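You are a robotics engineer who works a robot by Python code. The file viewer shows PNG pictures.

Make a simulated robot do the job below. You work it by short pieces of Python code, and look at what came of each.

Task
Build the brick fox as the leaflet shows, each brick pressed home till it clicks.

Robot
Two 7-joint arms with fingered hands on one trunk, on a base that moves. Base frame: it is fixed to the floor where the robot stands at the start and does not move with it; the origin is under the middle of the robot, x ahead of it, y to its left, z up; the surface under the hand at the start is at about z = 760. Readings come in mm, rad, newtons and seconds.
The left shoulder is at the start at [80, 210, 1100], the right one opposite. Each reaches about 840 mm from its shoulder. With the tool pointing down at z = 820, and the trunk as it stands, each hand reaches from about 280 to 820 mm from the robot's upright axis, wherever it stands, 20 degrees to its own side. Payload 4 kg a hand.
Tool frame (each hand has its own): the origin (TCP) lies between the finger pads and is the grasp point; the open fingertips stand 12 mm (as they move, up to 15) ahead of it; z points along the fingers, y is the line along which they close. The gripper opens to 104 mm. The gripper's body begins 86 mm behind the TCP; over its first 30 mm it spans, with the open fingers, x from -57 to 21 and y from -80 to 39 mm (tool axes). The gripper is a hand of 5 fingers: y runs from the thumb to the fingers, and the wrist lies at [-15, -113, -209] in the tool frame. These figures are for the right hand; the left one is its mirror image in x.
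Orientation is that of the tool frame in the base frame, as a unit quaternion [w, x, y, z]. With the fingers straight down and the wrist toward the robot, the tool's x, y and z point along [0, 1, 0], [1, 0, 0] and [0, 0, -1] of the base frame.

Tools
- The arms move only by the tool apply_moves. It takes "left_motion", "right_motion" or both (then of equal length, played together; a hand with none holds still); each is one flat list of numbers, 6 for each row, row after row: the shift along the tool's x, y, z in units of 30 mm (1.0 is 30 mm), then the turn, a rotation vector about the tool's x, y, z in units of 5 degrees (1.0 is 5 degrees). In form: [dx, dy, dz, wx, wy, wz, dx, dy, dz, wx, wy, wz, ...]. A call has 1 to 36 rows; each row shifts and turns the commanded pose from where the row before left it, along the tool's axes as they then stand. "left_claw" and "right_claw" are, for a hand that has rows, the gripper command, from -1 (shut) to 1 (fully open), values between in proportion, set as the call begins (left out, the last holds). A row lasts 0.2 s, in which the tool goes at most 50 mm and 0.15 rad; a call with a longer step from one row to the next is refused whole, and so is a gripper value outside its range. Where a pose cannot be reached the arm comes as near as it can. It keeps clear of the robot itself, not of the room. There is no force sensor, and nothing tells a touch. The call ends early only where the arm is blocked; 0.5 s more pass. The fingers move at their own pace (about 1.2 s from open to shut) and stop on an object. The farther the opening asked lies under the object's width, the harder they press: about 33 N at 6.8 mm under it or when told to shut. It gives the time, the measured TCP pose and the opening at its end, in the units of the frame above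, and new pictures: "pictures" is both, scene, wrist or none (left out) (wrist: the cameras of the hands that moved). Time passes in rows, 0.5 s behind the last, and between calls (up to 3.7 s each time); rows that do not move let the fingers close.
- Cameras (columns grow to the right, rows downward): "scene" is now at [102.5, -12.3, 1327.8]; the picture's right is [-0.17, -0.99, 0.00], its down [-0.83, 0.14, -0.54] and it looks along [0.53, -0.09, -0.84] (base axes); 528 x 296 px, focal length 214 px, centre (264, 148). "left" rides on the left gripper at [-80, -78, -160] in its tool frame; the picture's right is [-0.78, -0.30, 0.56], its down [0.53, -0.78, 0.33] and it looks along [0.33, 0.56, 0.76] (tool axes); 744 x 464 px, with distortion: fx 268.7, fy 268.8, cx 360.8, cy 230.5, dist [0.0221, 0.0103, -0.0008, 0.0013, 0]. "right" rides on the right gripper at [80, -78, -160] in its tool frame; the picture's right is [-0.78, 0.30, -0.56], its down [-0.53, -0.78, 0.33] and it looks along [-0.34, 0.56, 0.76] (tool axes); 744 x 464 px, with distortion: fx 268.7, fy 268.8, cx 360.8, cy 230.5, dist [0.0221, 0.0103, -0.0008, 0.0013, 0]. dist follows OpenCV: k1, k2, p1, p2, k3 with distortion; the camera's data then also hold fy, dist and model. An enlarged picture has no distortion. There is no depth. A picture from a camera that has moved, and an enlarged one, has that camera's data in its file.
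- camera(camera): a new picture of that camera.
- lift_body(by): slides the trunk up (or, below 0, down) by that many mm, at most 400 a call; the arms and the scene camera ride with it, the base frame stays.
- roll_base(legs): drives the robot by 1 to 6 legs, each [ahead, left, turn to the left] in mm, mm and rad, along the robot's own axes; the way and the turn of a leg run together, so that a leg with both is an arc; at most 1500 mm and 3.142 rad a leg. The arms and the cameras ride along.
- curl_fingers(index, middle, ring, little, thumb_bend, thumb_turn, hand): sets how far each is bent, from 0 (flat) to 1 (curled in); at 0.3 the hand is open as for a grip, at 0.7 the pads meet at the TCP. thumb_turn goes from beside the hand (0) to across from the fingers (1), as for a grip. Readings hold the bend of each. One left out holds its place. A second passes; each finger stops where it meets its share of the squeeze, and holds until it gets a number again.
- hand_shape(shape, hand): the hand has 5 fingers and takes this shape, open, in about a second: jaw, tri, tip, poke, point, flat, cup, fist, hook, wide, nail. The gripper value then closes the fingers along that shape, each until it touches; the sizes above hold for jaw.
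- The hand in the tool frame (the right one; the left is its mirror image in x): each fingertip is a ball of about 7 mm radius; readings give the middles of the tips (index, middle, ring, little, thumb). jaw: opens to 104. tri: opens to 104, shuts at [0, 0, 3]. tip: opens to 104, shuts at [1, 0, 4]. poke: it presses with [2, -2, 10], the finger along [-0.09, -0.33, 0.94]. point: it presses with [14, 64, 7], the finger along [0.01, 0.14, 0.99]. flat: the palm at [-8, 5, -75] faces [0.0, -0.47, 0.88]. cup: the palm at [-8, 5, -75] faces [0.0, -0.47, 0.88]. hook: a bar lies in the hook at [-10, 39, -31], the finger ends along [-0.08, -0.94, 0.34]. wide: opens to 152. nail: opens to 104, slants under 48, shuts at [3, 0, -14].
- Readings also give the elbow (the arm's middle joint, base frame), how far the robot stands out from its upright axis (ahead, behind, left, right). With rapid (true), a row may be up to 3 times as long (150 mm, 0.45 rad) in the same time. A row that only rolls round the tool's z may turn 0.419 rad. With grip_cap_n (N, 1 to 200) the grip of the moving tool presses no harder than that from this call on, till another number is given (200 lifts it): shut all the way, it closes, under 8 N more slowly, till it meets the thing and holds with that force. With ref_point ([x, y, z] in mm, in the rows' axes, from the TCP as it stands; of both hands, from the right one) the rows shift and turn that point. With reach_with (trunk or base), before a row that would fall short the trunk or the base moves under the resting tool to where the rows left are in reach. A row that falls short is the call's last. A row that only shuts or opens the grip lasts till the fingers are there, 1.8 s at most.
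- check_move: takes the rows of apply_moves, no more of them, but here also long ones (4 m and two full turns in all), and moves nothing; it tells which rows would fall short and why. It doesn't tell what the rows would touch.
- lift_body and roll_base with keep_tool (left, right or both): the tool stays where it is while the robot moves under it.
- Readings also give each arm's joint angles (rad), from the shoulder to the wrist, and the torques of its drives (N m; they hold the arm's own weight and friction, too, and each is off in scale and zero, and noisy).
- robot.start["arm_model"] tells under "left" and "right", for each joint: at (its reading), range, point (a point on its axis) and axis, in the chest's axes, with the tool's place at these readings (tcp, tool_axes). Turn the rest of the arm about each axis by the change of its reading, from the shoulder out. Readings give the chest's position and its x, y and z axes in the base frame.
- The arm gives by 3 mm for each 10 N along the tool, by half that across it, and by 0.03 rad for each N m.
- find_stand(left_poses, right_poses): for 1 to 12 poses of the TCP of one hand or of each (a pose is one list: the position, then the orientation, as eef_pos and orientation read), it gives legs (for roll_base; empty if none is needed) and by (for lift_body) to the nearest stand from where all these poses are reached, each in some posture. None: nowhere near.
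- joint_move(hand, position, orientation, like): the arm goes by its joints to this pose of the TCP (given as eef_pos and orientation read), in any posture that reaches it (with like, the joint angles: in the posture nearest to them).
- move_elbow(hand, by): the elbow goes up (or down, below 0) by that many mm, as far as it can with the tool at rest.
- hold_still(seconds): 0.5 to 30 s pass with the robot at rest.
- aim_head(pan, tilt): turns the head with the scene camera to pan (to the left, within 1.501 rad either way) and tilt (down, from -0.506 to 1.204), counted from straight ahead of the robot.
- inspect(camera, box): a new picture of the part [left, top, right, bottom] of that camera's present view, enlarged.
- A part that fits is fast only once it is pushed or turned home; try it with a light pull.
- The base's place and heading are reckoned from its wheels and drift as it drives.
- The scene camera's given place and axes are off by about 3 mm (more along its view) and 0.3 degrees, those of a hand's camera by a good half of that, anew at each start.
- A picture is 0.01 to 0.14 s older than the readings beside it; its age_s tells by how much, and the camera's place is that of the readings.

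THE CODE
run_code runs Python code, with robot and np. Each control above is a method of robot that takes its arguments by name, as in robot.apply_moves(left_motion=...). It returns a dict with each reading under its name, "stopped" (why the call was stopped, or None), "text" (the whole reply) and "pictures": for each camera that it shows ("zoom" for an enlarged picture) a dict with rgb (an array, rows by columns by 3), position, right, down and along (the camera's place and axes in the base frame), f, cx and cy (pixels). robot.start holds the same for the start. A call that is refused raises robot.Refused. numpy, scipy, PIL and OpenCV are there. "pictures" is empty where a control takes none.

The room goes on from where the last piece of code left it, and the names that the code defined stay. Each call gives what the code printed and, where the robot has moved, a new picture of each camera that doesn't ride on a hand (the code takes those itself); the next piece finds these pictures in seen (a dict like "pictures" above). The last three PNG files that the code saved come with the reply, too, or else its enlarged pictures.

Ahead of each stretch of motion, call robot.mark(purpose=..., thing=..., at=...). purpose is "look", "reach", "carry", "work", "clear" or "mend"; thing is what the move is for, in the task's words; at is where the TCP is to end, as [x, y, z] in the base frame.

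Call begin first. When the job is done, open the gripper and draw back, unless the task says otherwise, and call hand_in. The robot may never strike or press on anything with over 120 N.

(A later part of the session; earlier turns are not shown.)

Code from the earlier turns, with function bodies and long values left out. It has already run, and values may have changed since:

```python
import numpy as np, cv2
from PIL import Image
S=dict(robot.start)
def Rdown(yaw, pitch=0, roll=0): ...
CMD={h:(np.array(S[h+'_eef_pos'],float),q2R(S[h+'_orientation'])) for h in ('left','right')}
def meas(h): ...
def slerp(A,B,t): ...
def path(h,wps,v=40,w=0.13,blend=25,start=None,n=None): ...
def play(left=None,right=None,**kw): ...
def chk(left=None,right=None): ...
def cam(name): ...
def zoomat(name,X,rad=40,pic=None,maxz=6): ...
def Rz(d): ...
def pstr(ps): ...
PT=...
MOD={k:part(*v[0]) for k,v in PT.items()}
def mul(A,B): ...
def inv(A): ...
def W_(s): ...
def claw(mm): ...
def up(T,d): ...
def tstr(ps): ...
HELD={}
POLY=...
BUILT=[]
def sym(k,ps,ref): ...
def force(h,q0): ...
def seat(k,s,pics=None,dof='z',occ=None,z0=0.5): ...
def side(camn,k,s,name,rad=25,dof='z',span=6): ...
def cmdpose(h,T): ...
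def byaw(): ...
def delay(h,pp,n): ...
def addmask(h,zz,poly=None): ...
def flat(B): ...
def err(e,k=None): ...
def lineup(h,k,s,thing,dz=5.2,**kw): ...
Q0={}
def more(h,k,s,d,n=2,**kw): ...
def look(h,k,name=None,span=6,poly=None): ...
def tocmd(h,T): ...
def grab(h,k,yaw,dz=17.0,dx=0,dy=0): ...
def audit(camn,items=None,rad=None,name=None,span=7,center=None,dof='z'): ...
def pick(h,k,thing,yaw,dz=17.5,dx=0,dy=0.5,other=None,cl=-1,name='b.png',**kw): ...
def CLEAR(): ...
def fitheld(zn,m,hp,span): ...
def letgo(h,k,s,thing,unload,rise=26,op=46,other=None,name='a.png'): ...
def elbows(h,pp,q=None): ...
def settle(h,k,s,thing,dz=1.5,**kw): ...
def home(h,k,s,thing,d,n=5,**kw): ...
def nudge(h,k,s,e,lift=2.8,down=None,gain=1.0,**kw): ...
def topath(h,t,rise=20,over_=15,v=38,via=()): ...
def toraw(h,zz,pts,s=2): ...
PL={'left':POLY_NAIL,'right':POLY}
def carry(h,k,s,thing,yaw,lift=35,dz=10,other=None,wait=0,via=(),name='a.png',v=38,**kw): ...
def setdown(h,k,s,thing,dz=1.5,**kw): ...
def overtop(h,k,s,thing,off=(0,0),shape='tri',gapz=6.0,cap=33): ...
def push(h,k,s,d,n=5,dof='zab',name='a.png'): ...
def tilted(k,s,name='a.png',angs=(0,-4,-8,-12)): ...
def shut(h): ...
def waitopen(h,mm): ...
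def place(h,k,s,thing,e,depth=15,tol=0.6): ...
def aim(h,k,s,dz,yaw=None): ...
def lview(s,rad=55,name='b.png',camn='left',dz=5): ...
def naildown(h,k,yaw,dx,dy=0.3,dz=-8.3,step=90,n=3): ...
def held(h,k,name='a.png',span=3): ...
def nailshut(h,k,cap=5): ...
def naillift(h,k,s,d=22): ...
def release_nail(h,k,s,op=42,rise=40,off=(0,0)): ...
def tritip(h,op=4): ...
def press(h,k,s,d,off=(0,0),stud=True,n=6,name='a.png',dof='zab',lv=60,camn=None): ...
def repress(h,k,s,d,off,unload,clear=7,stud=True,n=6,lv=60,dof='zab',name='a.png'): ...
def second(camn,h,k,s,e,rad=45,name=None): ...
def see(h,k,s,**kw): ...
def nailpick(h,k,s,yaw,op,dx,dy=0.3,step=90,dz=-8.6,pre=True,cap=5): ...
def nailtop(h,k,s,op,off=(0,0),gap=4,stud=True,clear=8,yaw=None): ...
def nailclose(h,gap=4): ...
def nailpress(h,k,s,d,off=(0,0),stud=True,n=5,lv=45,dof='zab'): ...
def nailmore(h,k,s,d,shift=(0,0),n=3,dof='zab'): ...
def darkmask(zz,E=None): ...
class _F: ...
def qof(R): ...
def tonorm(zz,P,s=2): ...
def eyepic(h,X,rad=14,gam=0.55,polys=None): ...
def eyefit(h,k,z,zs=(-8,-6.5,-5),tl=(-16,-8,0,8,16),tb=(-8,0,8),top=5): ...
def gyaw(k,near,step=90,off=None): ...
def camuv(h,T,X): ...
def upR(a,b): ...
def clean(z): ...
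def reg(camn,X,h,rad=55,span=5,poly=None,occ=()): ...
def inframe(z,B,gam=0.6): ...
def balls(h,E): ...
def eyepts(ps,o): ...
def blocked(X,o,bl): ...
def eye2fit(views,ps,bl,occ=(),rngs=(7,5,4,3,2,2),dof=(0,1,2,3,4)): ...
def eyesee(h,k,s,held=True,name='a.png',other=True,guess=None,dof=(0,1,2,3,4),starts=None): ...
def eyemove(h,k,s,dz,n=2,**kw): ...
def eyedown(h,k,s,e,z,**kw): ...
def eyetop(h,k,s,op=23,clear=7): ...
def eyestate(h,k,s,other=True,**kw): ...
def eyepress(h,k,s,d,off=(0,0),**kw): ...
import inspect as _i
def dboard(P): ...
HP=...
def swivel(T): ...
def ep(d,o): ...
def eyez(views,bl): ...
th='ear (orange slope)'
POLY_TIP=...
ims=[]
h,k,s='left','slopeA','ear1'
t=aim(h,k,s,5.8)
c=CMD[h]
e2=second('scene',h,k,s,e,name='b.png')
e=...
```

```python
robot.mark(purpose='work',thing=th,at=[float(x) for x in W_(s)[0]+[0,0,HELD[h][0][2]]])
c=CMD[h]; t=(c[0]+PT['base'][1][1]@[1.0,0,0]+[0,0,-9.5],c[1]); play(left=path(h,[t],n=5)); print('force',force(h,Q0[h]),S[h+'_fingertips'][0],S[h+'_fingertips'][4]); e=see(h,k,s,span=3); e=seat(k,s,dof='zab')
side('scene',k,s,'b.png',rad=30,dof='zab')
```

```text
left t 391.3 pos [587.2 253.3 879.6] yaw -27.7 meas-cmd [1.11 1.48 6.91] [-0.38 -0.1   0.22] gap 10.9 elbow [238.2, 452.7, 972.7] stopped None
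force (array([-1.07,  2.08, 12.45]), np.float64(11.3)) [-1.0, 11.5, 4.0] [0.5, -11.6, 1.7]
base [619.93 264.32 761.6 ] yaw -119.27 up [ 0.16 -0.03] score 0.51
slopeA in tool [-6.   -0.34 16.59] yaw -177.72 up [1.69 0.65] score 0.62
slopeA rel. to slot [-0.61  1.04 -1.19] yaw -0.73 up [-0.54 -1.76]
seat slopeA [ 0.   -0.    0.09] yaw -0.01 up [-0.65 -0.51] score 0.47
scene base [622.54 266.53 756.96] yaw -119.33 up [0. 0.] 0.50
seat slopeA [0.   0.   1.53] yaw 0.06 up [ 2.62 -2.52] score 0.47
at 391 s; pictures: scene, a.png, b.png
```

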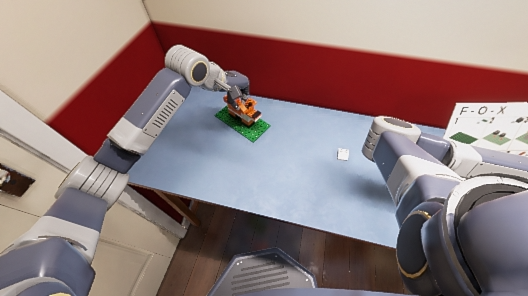

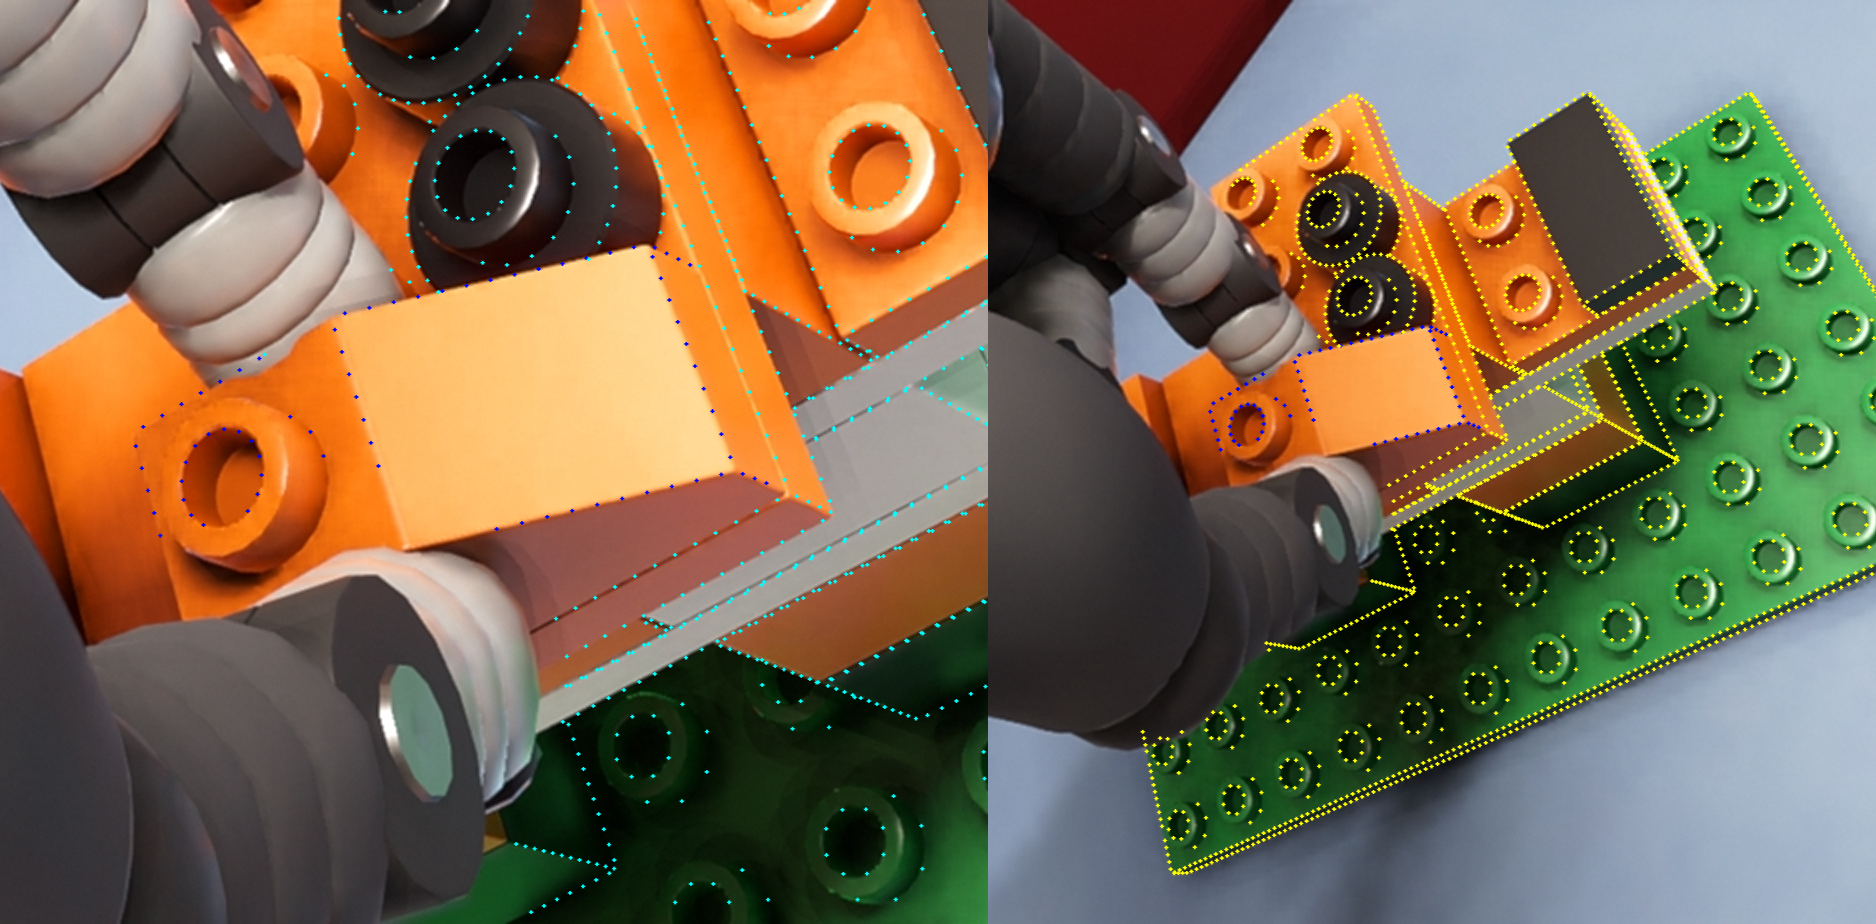

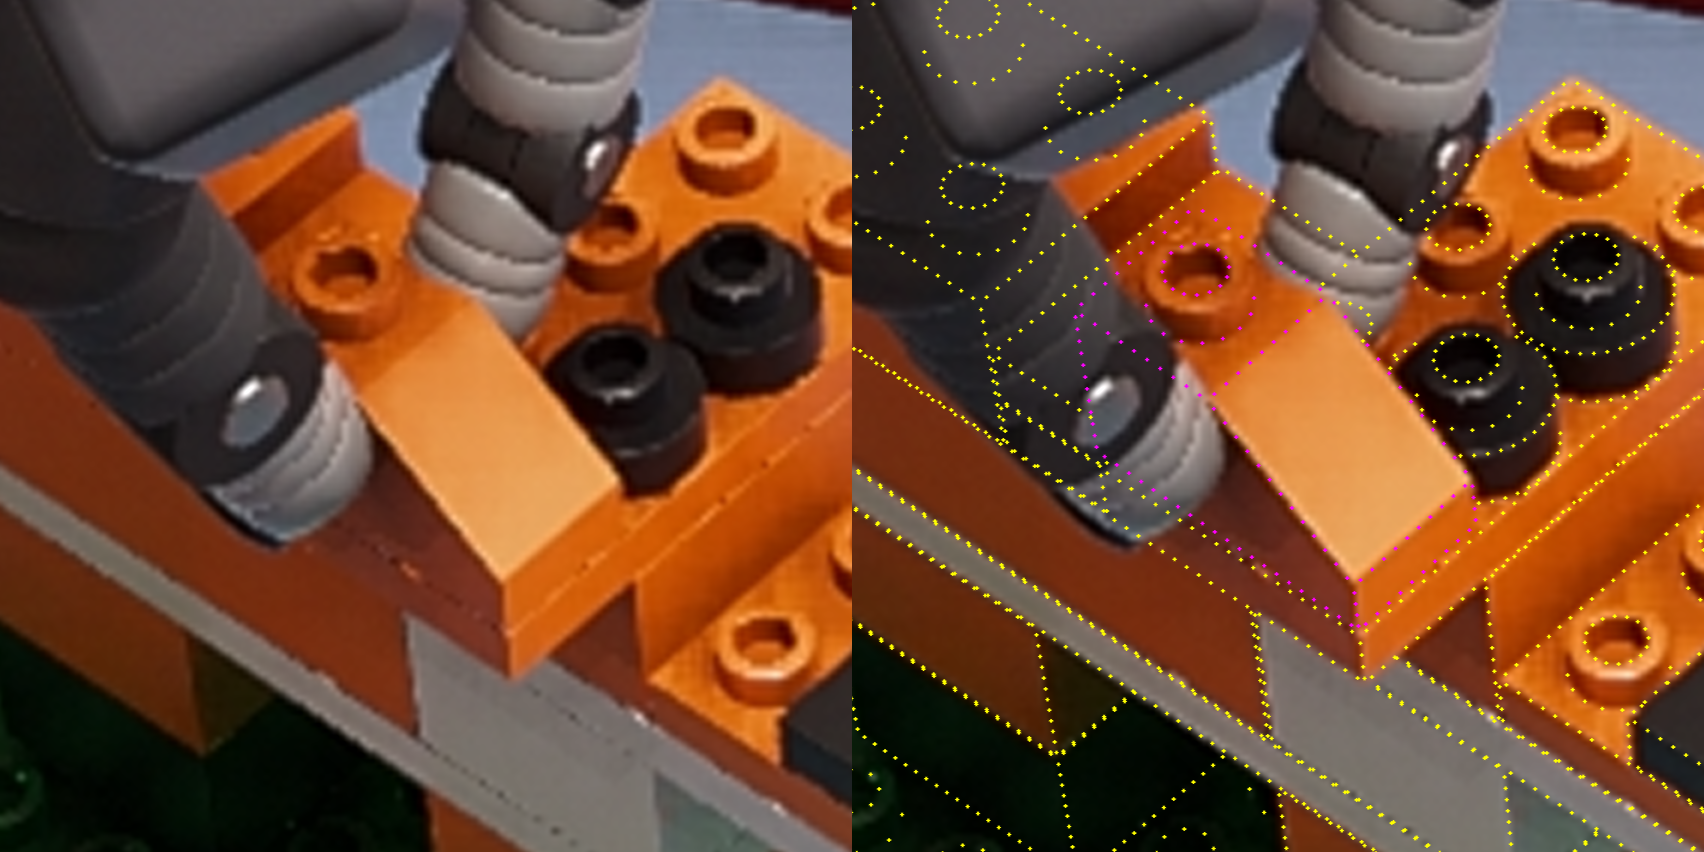

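```python
def letgo2(h,k,s,unload,rise=26,op=26,wait=2,name='a.png',poly=None):
    robot.mark(purpose='clear',thing=th,at=[float(x) for x in up(CMD[h],unload+rise)[0]])
    play(**{h:path(h,[up(CMD[h],unload)],n=2)})
    play(**{h:[CMD[h]]*wait+path(h,[up(CMD[h],rise)],n=3),h+'_claw':claw(op)})
    return see(h,k,s,held=False,name=name,poly=POLY if poly is None else poly)
letgo2(h,k,s,6.8,rise=28); e=seat(k,s,dof='zab'); BUILT.append((k,s)); lview(s,30,'b.png',camn='scene')
```

```text
left t 391.9 pos [587.1 253.3 879.4] yaw -27.8 meas-cmd [ 1.01  1.48 -0.09] [-0.14  0.17  0.17] gap 10.8 elbow [237.3, 455.8, 973.7] stopped None
left t 394.2 pos [587.  253.7 907.5] yaw -27.8 meas-cmd [0.91 1.88 0.01] [-0.14  0.17  0.17] gap 28.3 elbow [247.4, 457.1, 989.1] stopped None
base [619.57 265.2  761.16] yaw -119.24 up [ 0.13 -0.08] score 0.54
seat slopeA [ 0.    0.   -0.05] yaw -0.00 up [-0. -0.] score 0.41
seat slopeA [-0.   -0.    0.23] yaw -0.00 up [-0.42 -0.56] score 0.59
at 394 s; pictures: scene, a.png, b.png
```

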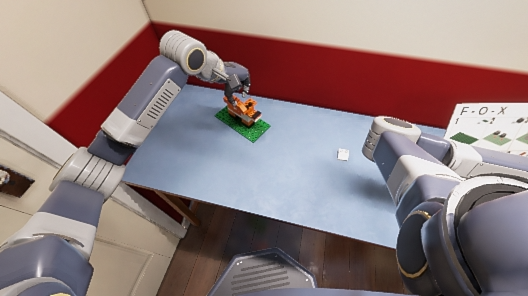

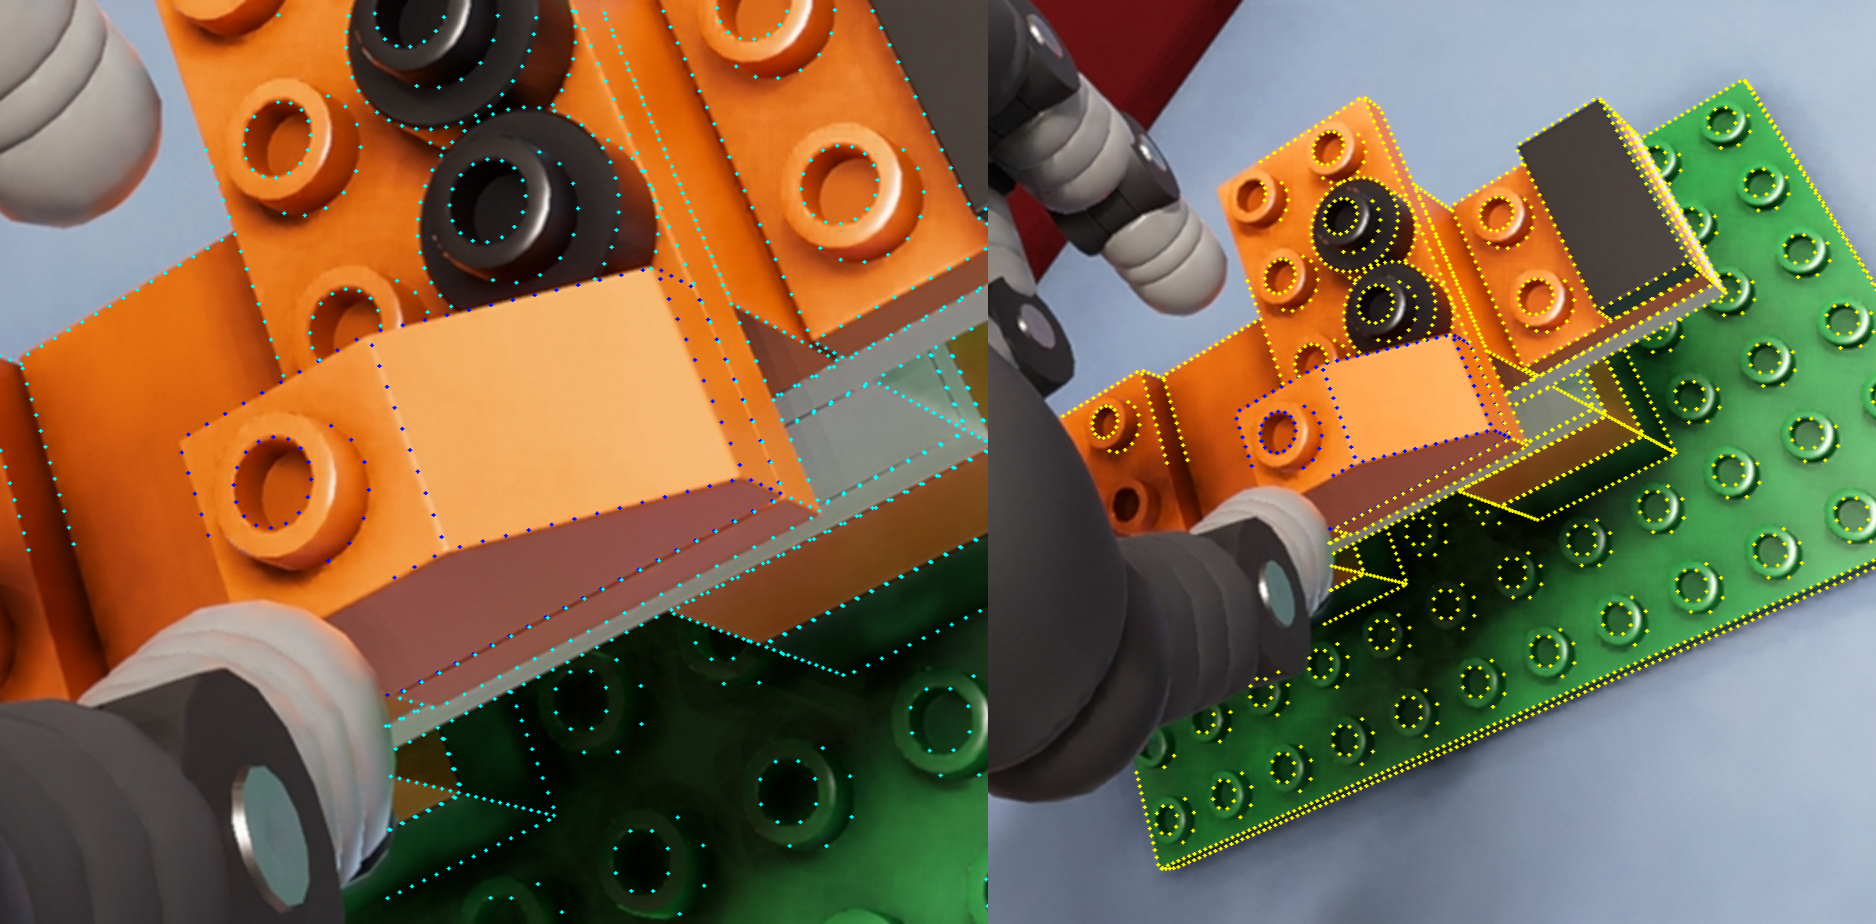

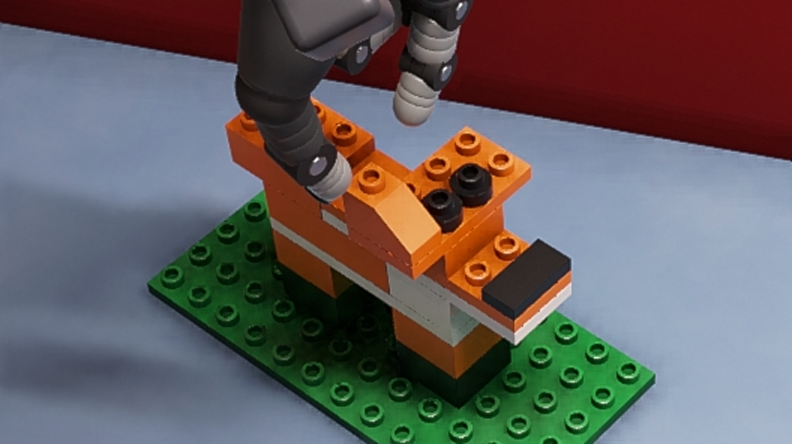

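```python
h,k,s='right','slopeB','ear2'; OFF=np.array([-0.5,2,0.])
t=aim(h,k,s,13,yaw=byaw()+90); c=CMD[h]; print(pstr(t),CLEAR())
top=CLEAR()+HELD[h][0][2]+14
pr=path(h,[(c[0]+[-4,4,40],c[1]),(np.array([322,-470,855.]),Rdown(-122)),(np.array([318,-300,880.]),Rdown(-98)),(np.array([405,-125,900.]),Rdown(-72)),(np.array([560,110,top]),Rdown(-40)),(np.r_[t[0][:2]+[0,-4],top],t[1]),t],v=42,blend=20)
tP=(np.array([405,405,835.]),Rdown(-38))
pl=path('left',[(CMD['left'][0]+[-45,25,8],Rdown(-29)),tP],v=36)
ee,q=elbows(h,pr)
for (p,R),e_ in zip(pr,ee):
    Q=p+HP@R.T; w=Q[-1]; fa=np.array([w+(e_-w)*x for x in np.linspace(0,1,8)])
    print(np.round(p), np.round(dboard(Q).min()), 'forearm', np.round(dboard(fa).min()), np.round(w),np.round(e_))
print(np.round(q,2)); chk(left=pl,right=pr)
```

```text
[631.66 230.3  892.1 ] yaw 56.11 up [ 1.08 -0.55] 887.0201995454137
[ 341. -521.  797.] 39.0 forearm 90.0 [ 398. -422. 1005.] [ 444. -125.  991.]
[ 334. -505.  829.] 59.0 forearm 103.0 [ 388. -405. 1038.] [ 451. -112. 1002.]
[ 324. -474.  851.] 75.0 forearm 124.0 [ 372. -370. 1060.] [ 454.  -85. 1006.]
[ 321. -436.  860.] 79.0 forearm 146.0 [ 359. -328. 1069.] [ 448.  -48. 1004.]
[ 320. -396.  866.] 80.0 forearm 173.0 [ 348. -285. 1075.] [ 436.   -7. 1001.]
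[ 319. -356.  872.] 81.0 forearm 201.0 [ 336. -243. 1081.] [ 416.   36. 1000.]
[ 318. -316.  878.] 94.0 forearm 229.0 [ 324. -202. 1087.] [ 386.   80. 1003.]
[ 329. -278.  882.] 108.0 forearm 245.0 [ 323. -165. 1091.] [ 344.  125. 1012.]
[ 347. -243.  887.] 83.0 forearm 257.0 [ 330. -130. 1096.] [ 292.  160. 1022.]
[ 364. -207.  891.] 59.0 forearm 273.0 [ 338.  -96. 1100.] [ 238.  179. 1029.]
[ 382. -171.  895.] 57.0 forearm 290.0 [ 346.  -63. 1104.] [ 192.  186. 1034.]
[ 400. -135.  899.] 81.0 forearm 309.0 [ 354.  -31. 1108.] [ 158.  187. 1037.]
[ 421. -101.  902.] 111.0 forearm 326.0 [ 366.   -1. 1111.] [ 141.  185. 1039.]
[443. -67. 904.] 125.0 forearm 344.0 [ 380.   28. 1113.] [ 134.  185. 1041.]
[465. -34. 907.] 149.0 forearm 362.0 [ 395.   56. 1116.] [ 133.  186. 1044.]
[487.  -0. 909.] 176.0 forearm 382.0 [ 410.   84. 1118.] [ 136.  187. 1048.]
[509.  33. 911.] 204.0 forearm 402.0 [ 426.  111. 1120.] [ 144.  190. 1052.]
[531.  67. 914.] 236.0 forearm 424.0 [ 442.  137. 1123.] [ 154.  192. 1057.]
[553. 100. 916.] 272.0 forearm 445.0 [ 459.  164. 1125.] [ 166.  195. 1062.]
[575. 134. 917.] 311.0 forearm 472.0 [ 477.  194. 1125.] [ 182.  196. 1066.]
[596. 168. 917.] 350.0 forearm 500.0 [ 495.  225. 1125.] [ 200.  196. 1069.]
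[617. 203. 917.] 390.0 forearm 521.0 [ 513.  257. 1124.] [ 223.  195. 1075.]
[632. 228. 905.] 419.0 forearm 528.0 [ 526.  281. 1111.] [ 240.  192. 1073.]
[632. 230. 892.] 421.0 forearm 527.0 [ 526.  283. 1099.] [ 241.  191. 1067.]
[-0.95  1.36  1.31  0.97 -1.81 -1.28  1.03]
every row is in reach
left fingertips at the last pose, as now bent (base frame): [[421.0, 393.0, 831.0], [408.0, 415.0, 883.0], [416.0, 430.0, 891.0], [422.0, 440.0, 897.0], [389.0, 419.0, 832.0]]
right fingertips at the last pose, as now bent (base frame): [[643.0, 225.0, 889.0], [624.0, 225.0, 951.0], [613.0, 212.0, 958.0], [605.0, 203.0, 962.0], [623.0, 238.0, 889.0]]
at 394 s; pictures: scene
```

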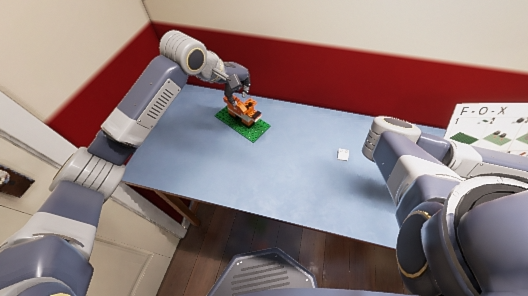

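```python
robot.mark(purpose='carry',thing=th,at=[float(x) for x in t[0]]); play(left=pl,right=pr); e=see(h,k,s); e2=second('left',h,k,s,e,name='b.png')
```

```text
left t 400.1 pos [406.2 405.8 836.1] yaw -37.8 meas-cmd [1.2 0.8 1.1] [-0.2   0.16  0.21] gap 28.3 elbow [60.1, 488.7, 903.6] stopped None
right t 400.1 pos [630.3 230.2 893.9] yaw -34.1 meas-cmd [-1.36 -0.1   1.8 ] [ 0.07  0.05 -0.16] gap 9.0 elbow [237.7, 193.9, 1068.8] stopped None
base [621.64 264.03 761.52] yaw -119.49 up [-0.14 -0.02] score 0.54
slopeB in tool [-5.82 -0.07 16.21] yaw -178.34 up [0.04 1.01] score 0.62
slopeB rel. to slot [-1.23  0.21 13.75] yaw -6.22 up [ 0.04 -0.02]
left base 0.48 slopeB [-0.97 -2.27 14.04] yaw -5.97 up [ 0.04 -0.02] 0.37
at 400 s; pictures: scene, a.png, b.png
```

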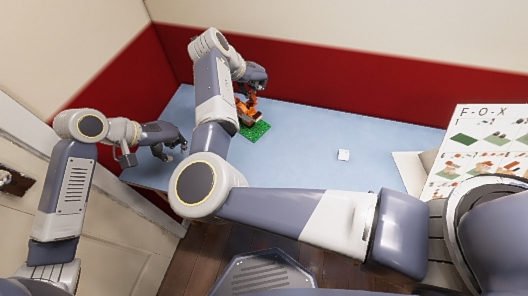

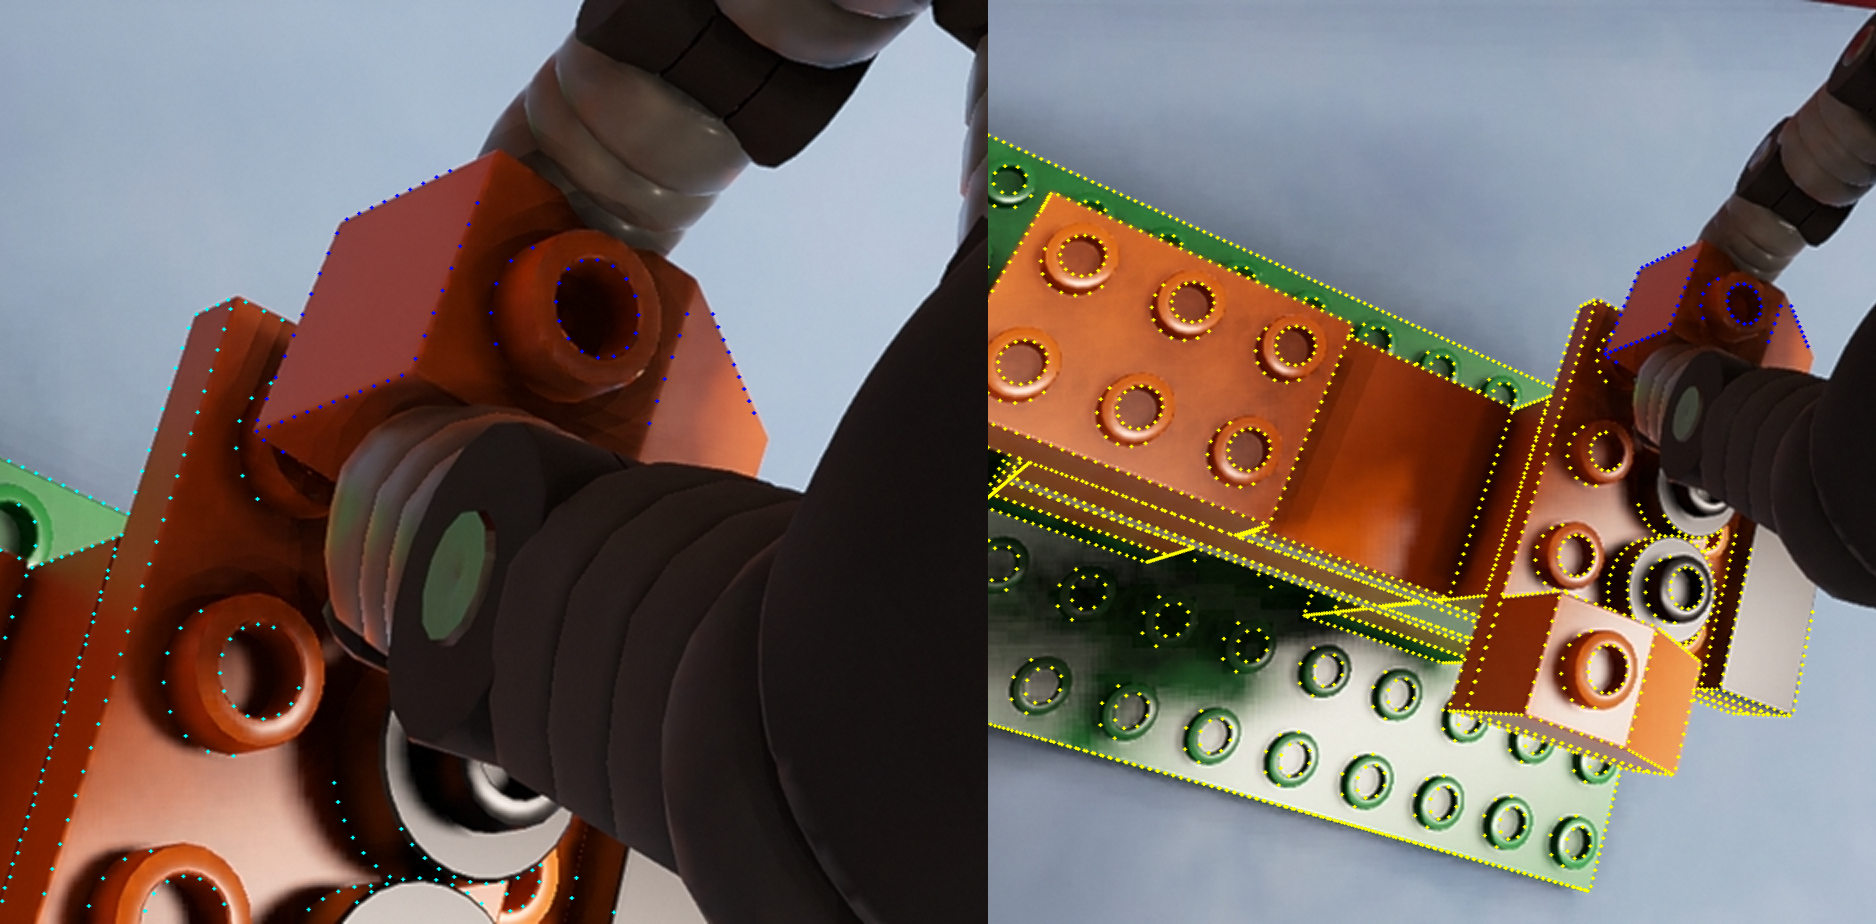

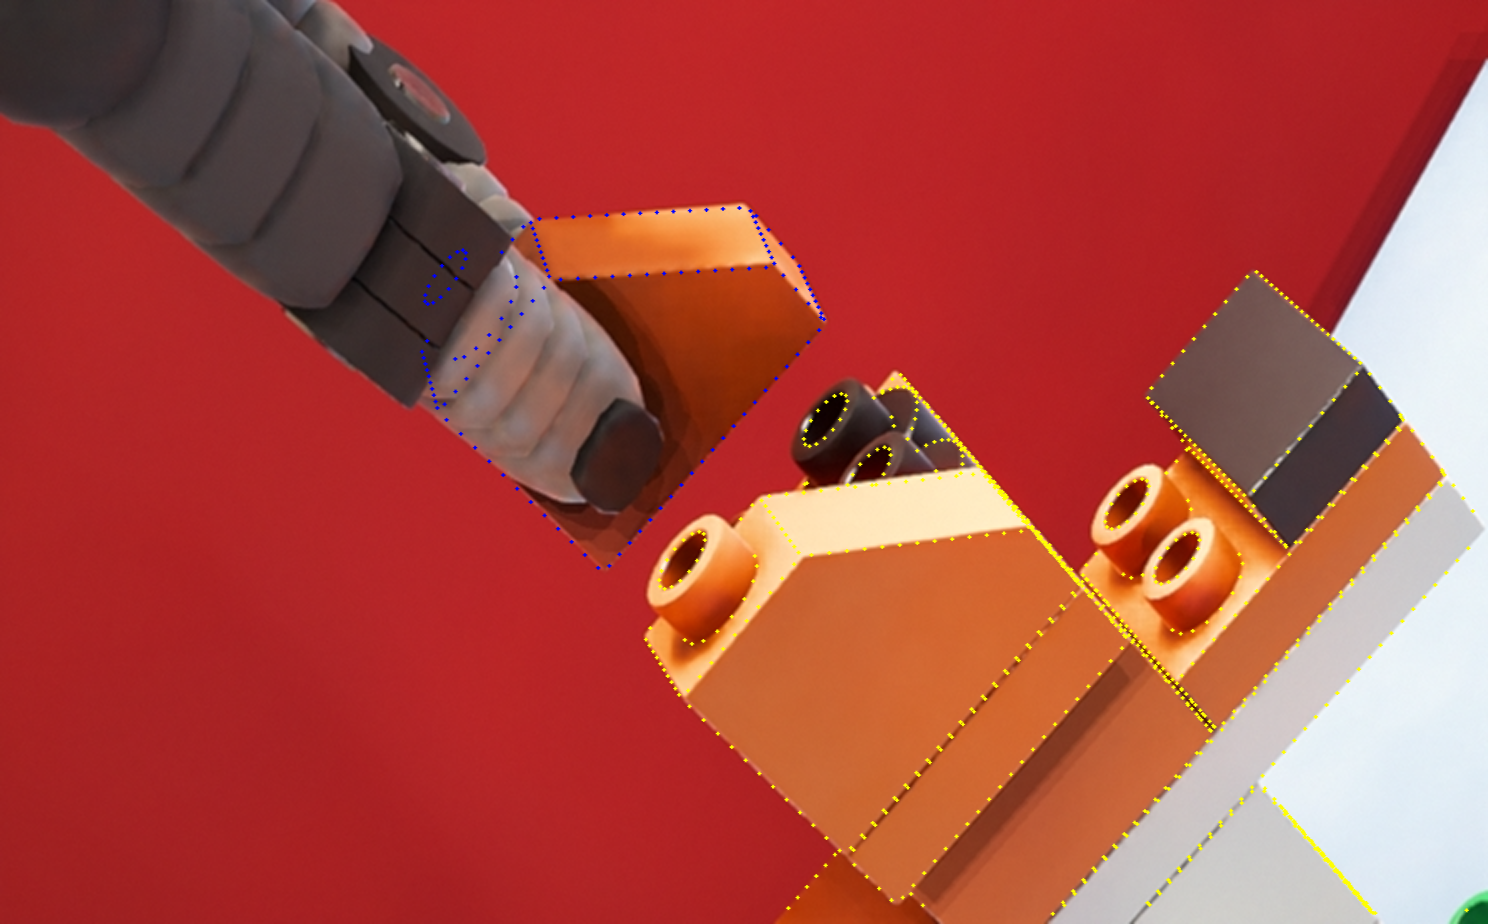

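```python
OFF=np.array([0,0.8,0.])
t=aim(h,k,s,6.3); robot.mark(purpose='carry',thing=th,at=[float(x) for x in t[0]])
c=CMD[h]; play(right=[(np.r_[c[0][:2]*0.3+t[0][:2]*0.7,c[0][2]*0.8+t[0][2]*0.2],slerp(c[1],t[1],0.7)),up(t,2.0),t])
e=see(h,k,s,span=3); e2=second('left',h,k,s,e,name='b.png')
```

```text
right t 401.2 pos [628.8 229.  885.3] yaw -28.0 meas-cmd [-2.25 -0.25  0.65] [-0.07  0.24 -0.33] gap 9.0 elbow [225.2, 194.9, 1067.3] stopped None
base [620.15 264.29 761.23] yaw -119.43 up [-0.03 -0.11] score 0.53
slopeB in tool [-6.12  0.04 16.15] yaw -179.62 up [0.21 1.16] score 0.60
slopeB rel. to slot [0.42 1.3  5.6 ] yaw 1.05 up [-0.4  0.1]
left base 0.46 slopeB [1.05 1.87 4.98] yaw 1.32 up [-0.4   0.09] 0.35
at 401 s; pictures: scene, a.png, b.png
```

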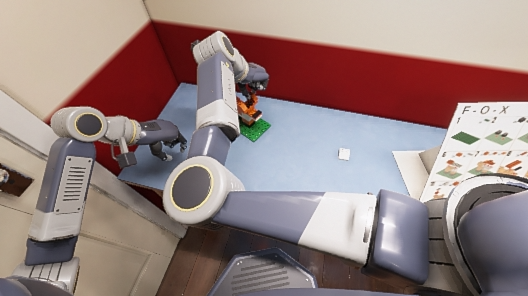

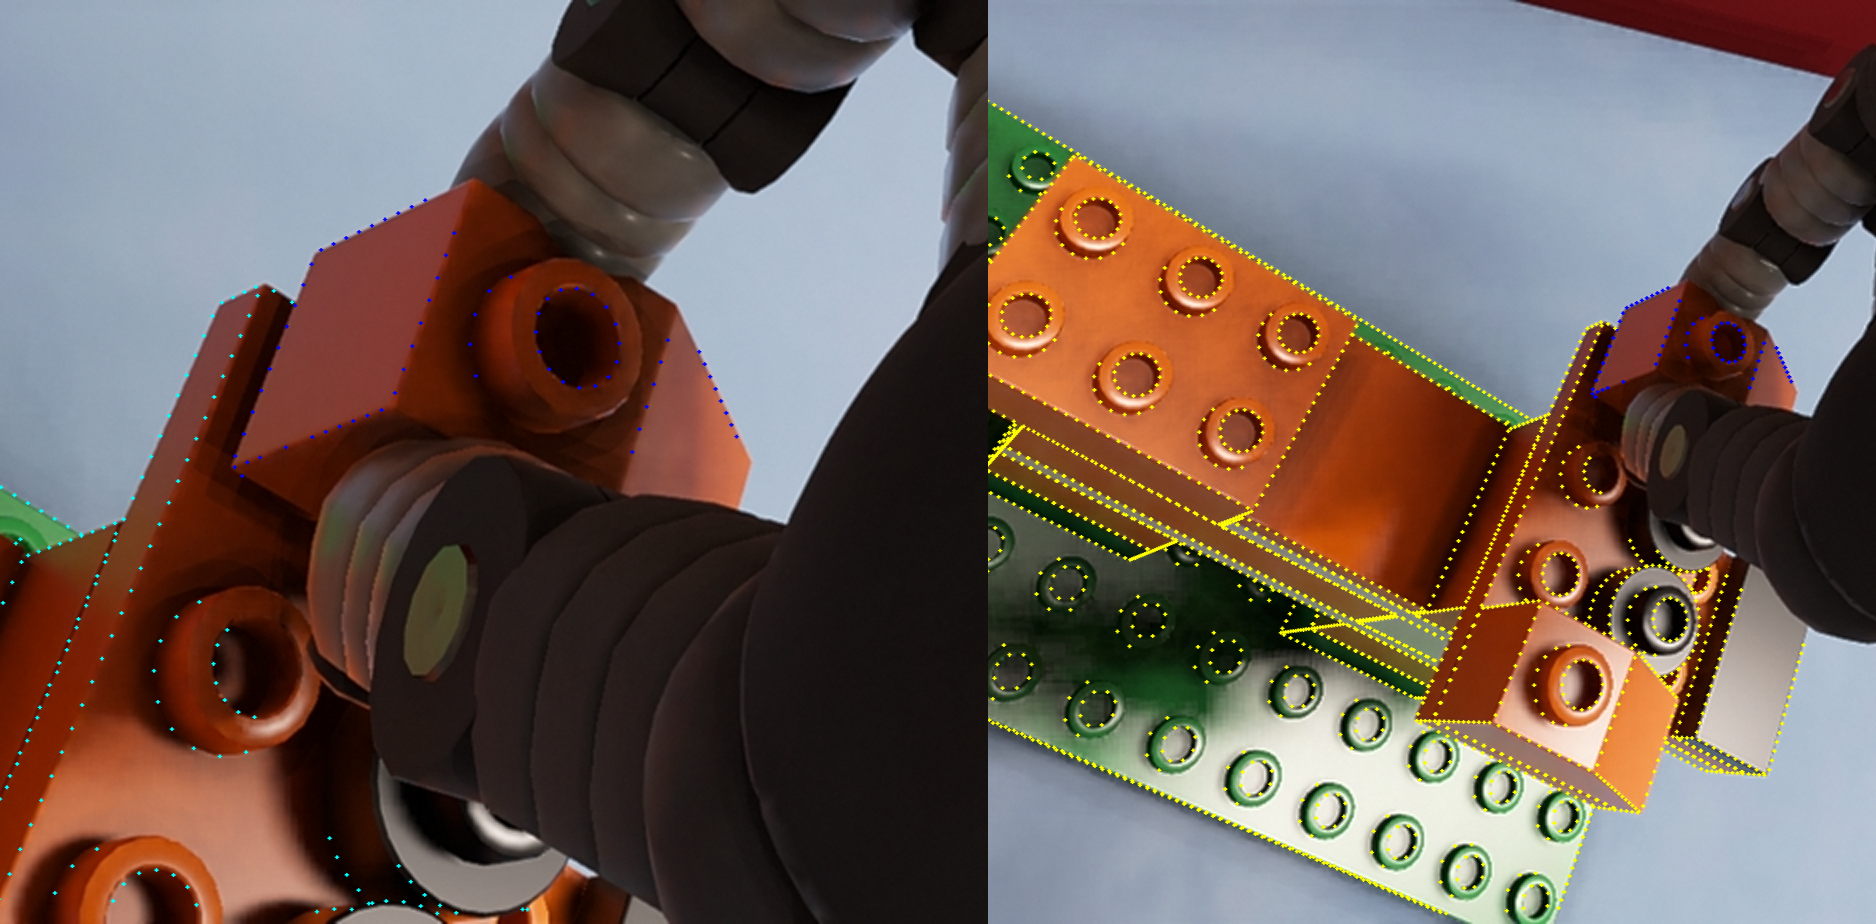

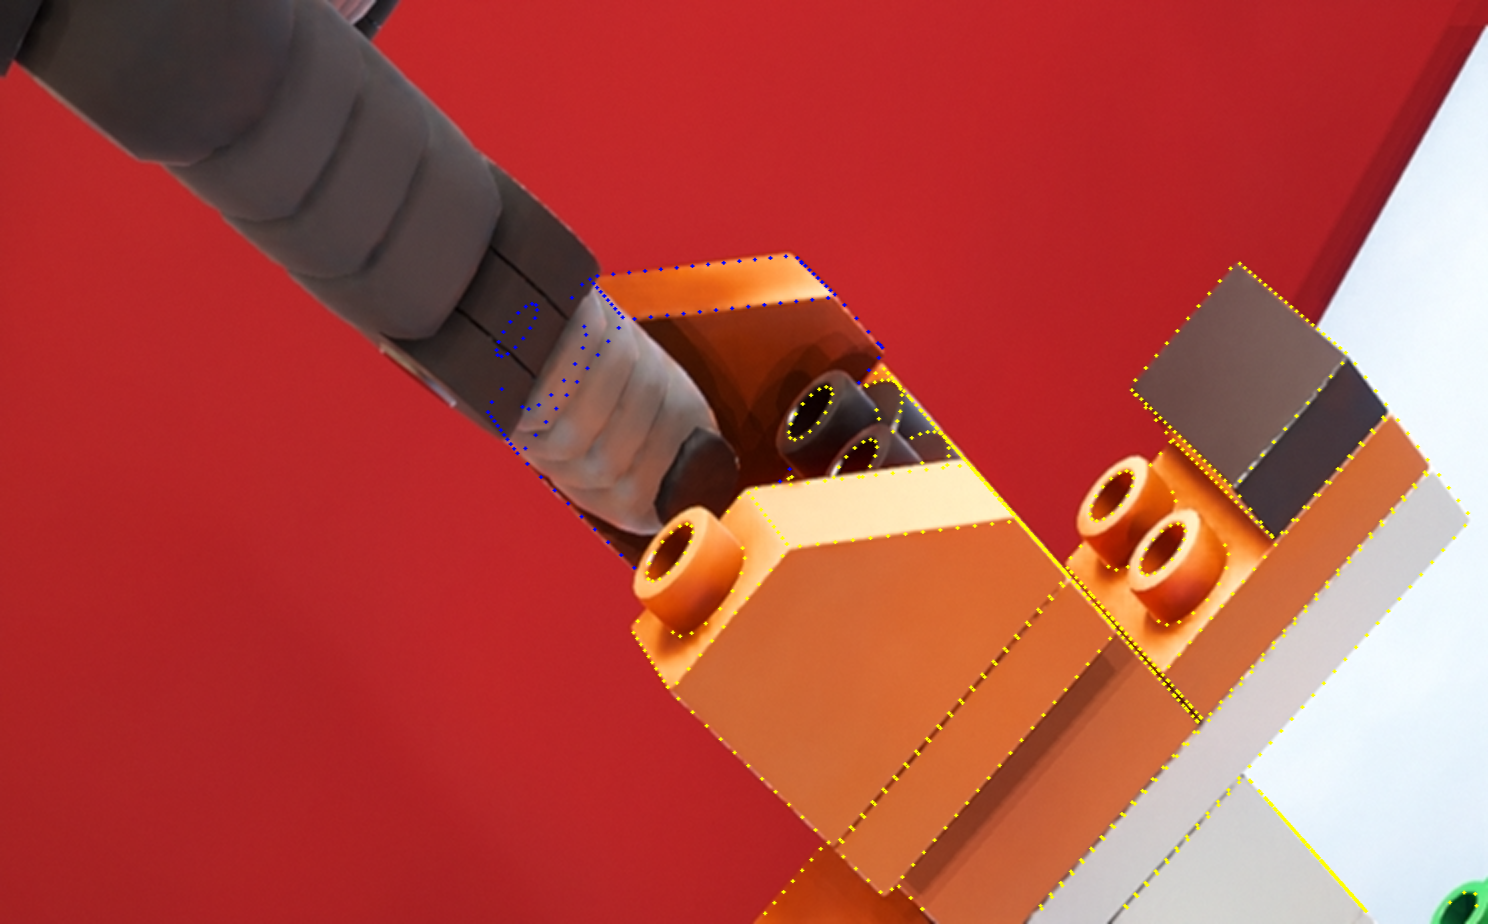

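```python
OFF=np.zeros(3)
ec=(np.array([0.85,1.65,5.05]),e[1]); HELD[h]=mul(inv(meas(h)),mul(W_(s),ec)); print(tstr(HELD[h]))
t=aim(h,k,s,1.3); z0=CMD[h][0][2]-t[0][2]; Q0[h]=np.array(S[h+'_joint torques']); robot.mark(purpose='carry',thing=th,at=[float(x) for x in t[0]])
play(right=[up(t,z0),up(t,z0*0.8),up(t,z0*0.4),t]); print('force',force(h,Q0[h])); e=see(h,k,s,span=3); e2=second('left',h,k,s,e,name='b.png')
```

```text
[-6.55  0.37 16.71] yaw -179.62 up [0.21 1.16]
right t 402.1 pos [630.1 230.3 883.2] yaw -28.4 meas-cmd [ 0.04 -0.38  2.26] [0.13 0.14 0.31] gap 9.1 elbow [227.0, 191.8, 1066.0] stopped None
force (array([-1.29,  0.13,  4.16]), np.float64(3.3))
base [620.63 264.24 760.16] yaw -119.34 up [ 0.13 -0.09] score 0.54
slopeB in tool [-6.3  -0.42 15.42] yaw 179.51 up [0.89 2.41] score 0.65
slopeB rel. to slot [-0.94  0.56  5.23] yaw 1.41 up [-0.4   1.12]
left base 0.46 slopeB [-0.34  3.48  3.69] yaw 0.09 up [-0.37  1.13] 0.31
at 402 s; pictures: scene, a.png, b.png
```

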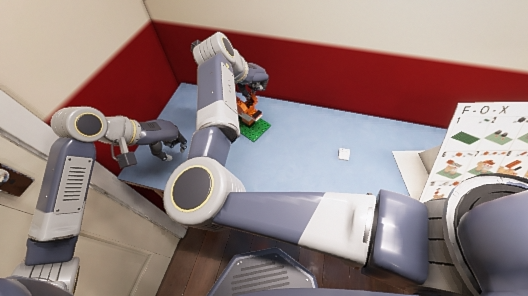

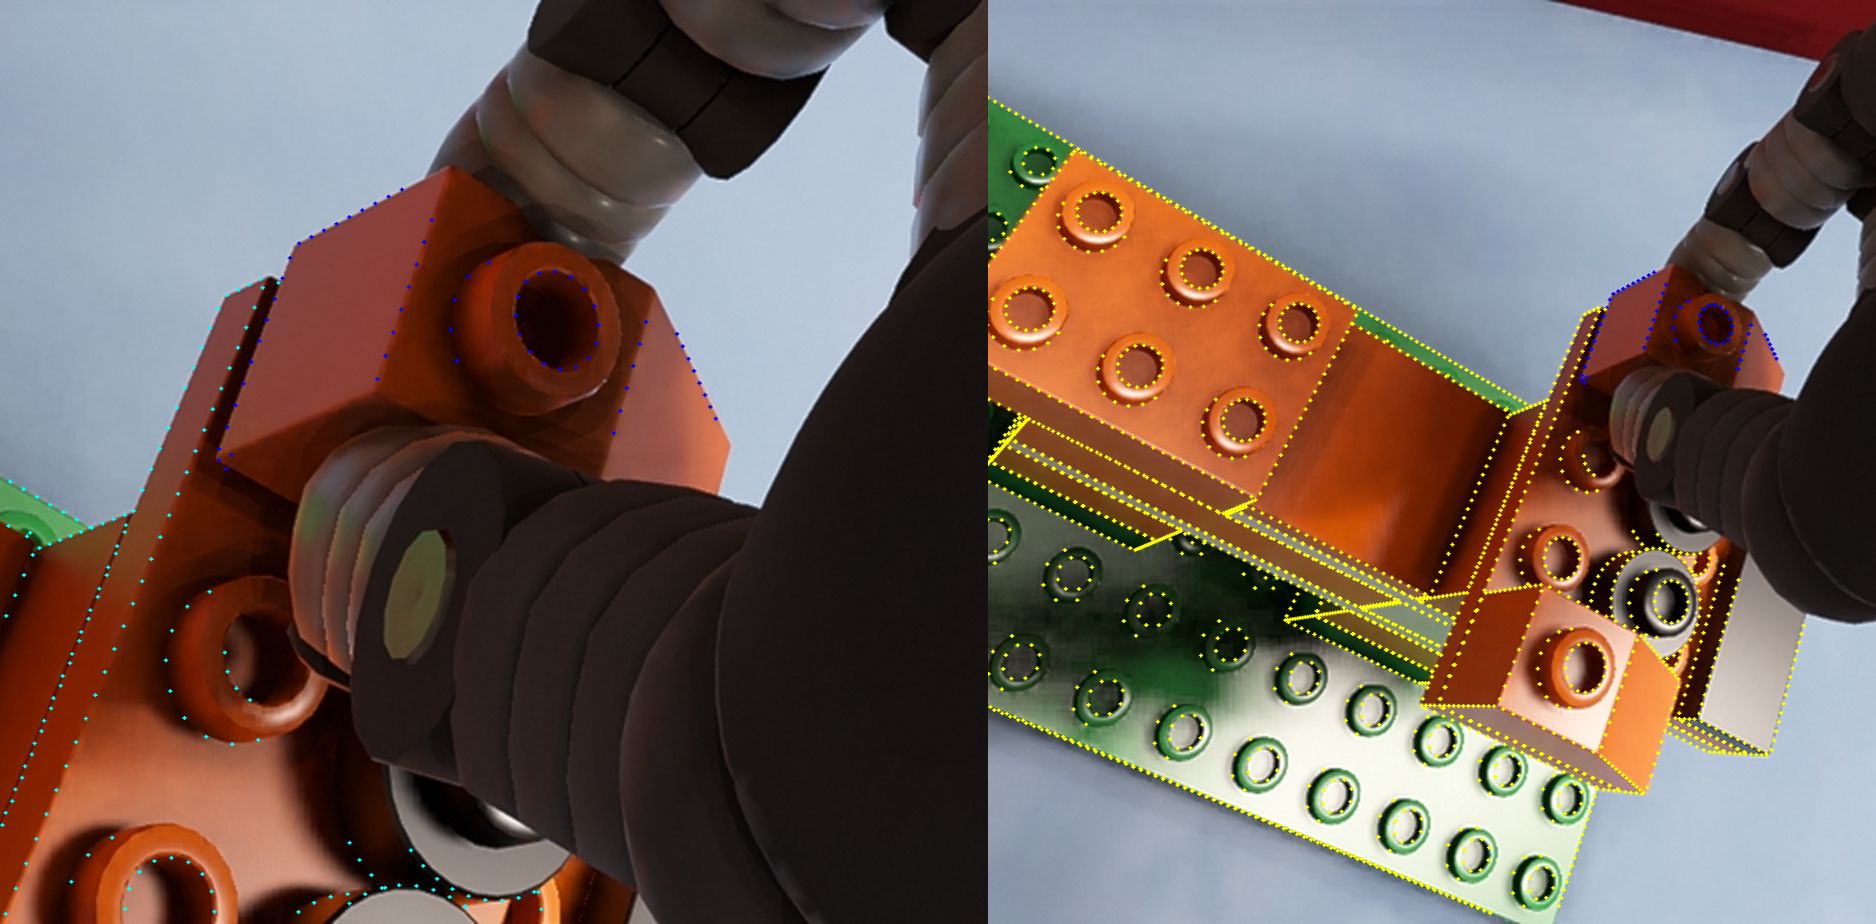

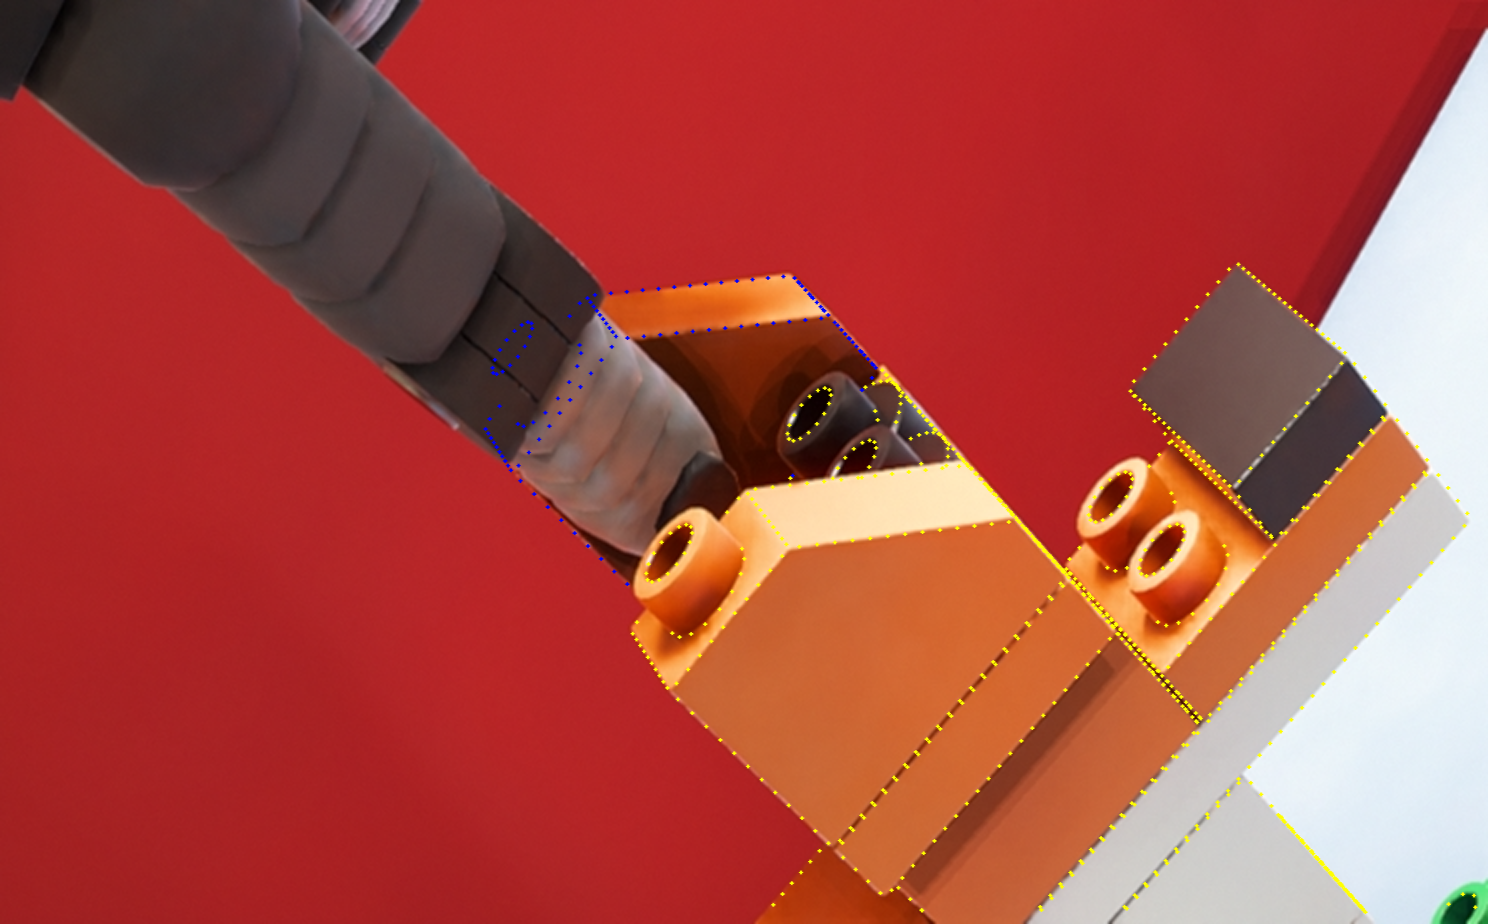

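```python
ec=(np.array([-0.35,1.15,4.2]),Rz(1.2)); e=nudge(h,k,s,ec,lift=2.8,down=3.3); e2=second('left',h,k,s,e,name='b.png')
```

```text
right t 403.1 pos [629.6 230.1 883.2] yaw -29.8 meas-cmd [ 0.58 -0.77  2.75] [ 0.06 -0.17  0.07] gap 9.1 elbow [225.0, 194.9, 1064.4] stopped None
force (array([ 0.56, -0.21,  4.67]), np.float64(5.1))
base [621.25 264.22 760.11] yaw -119.44 up [-0.07 -0.09] score 0.53
slopeB in tool [-6.2  -0.17 15.35] yaw 179.57 up [0.84 1.81] score 0.63
slopeB rel. to slot [-0.58  0.24  5.32] yaw 0.01 up [-0.32  0.41]
left base 0.45 slopeB [0.06 5.07 3.22] yaw -1.54 up [-0.31  0.42] 0.33
at 403 s; pictures: scene, a.png, b.png
```

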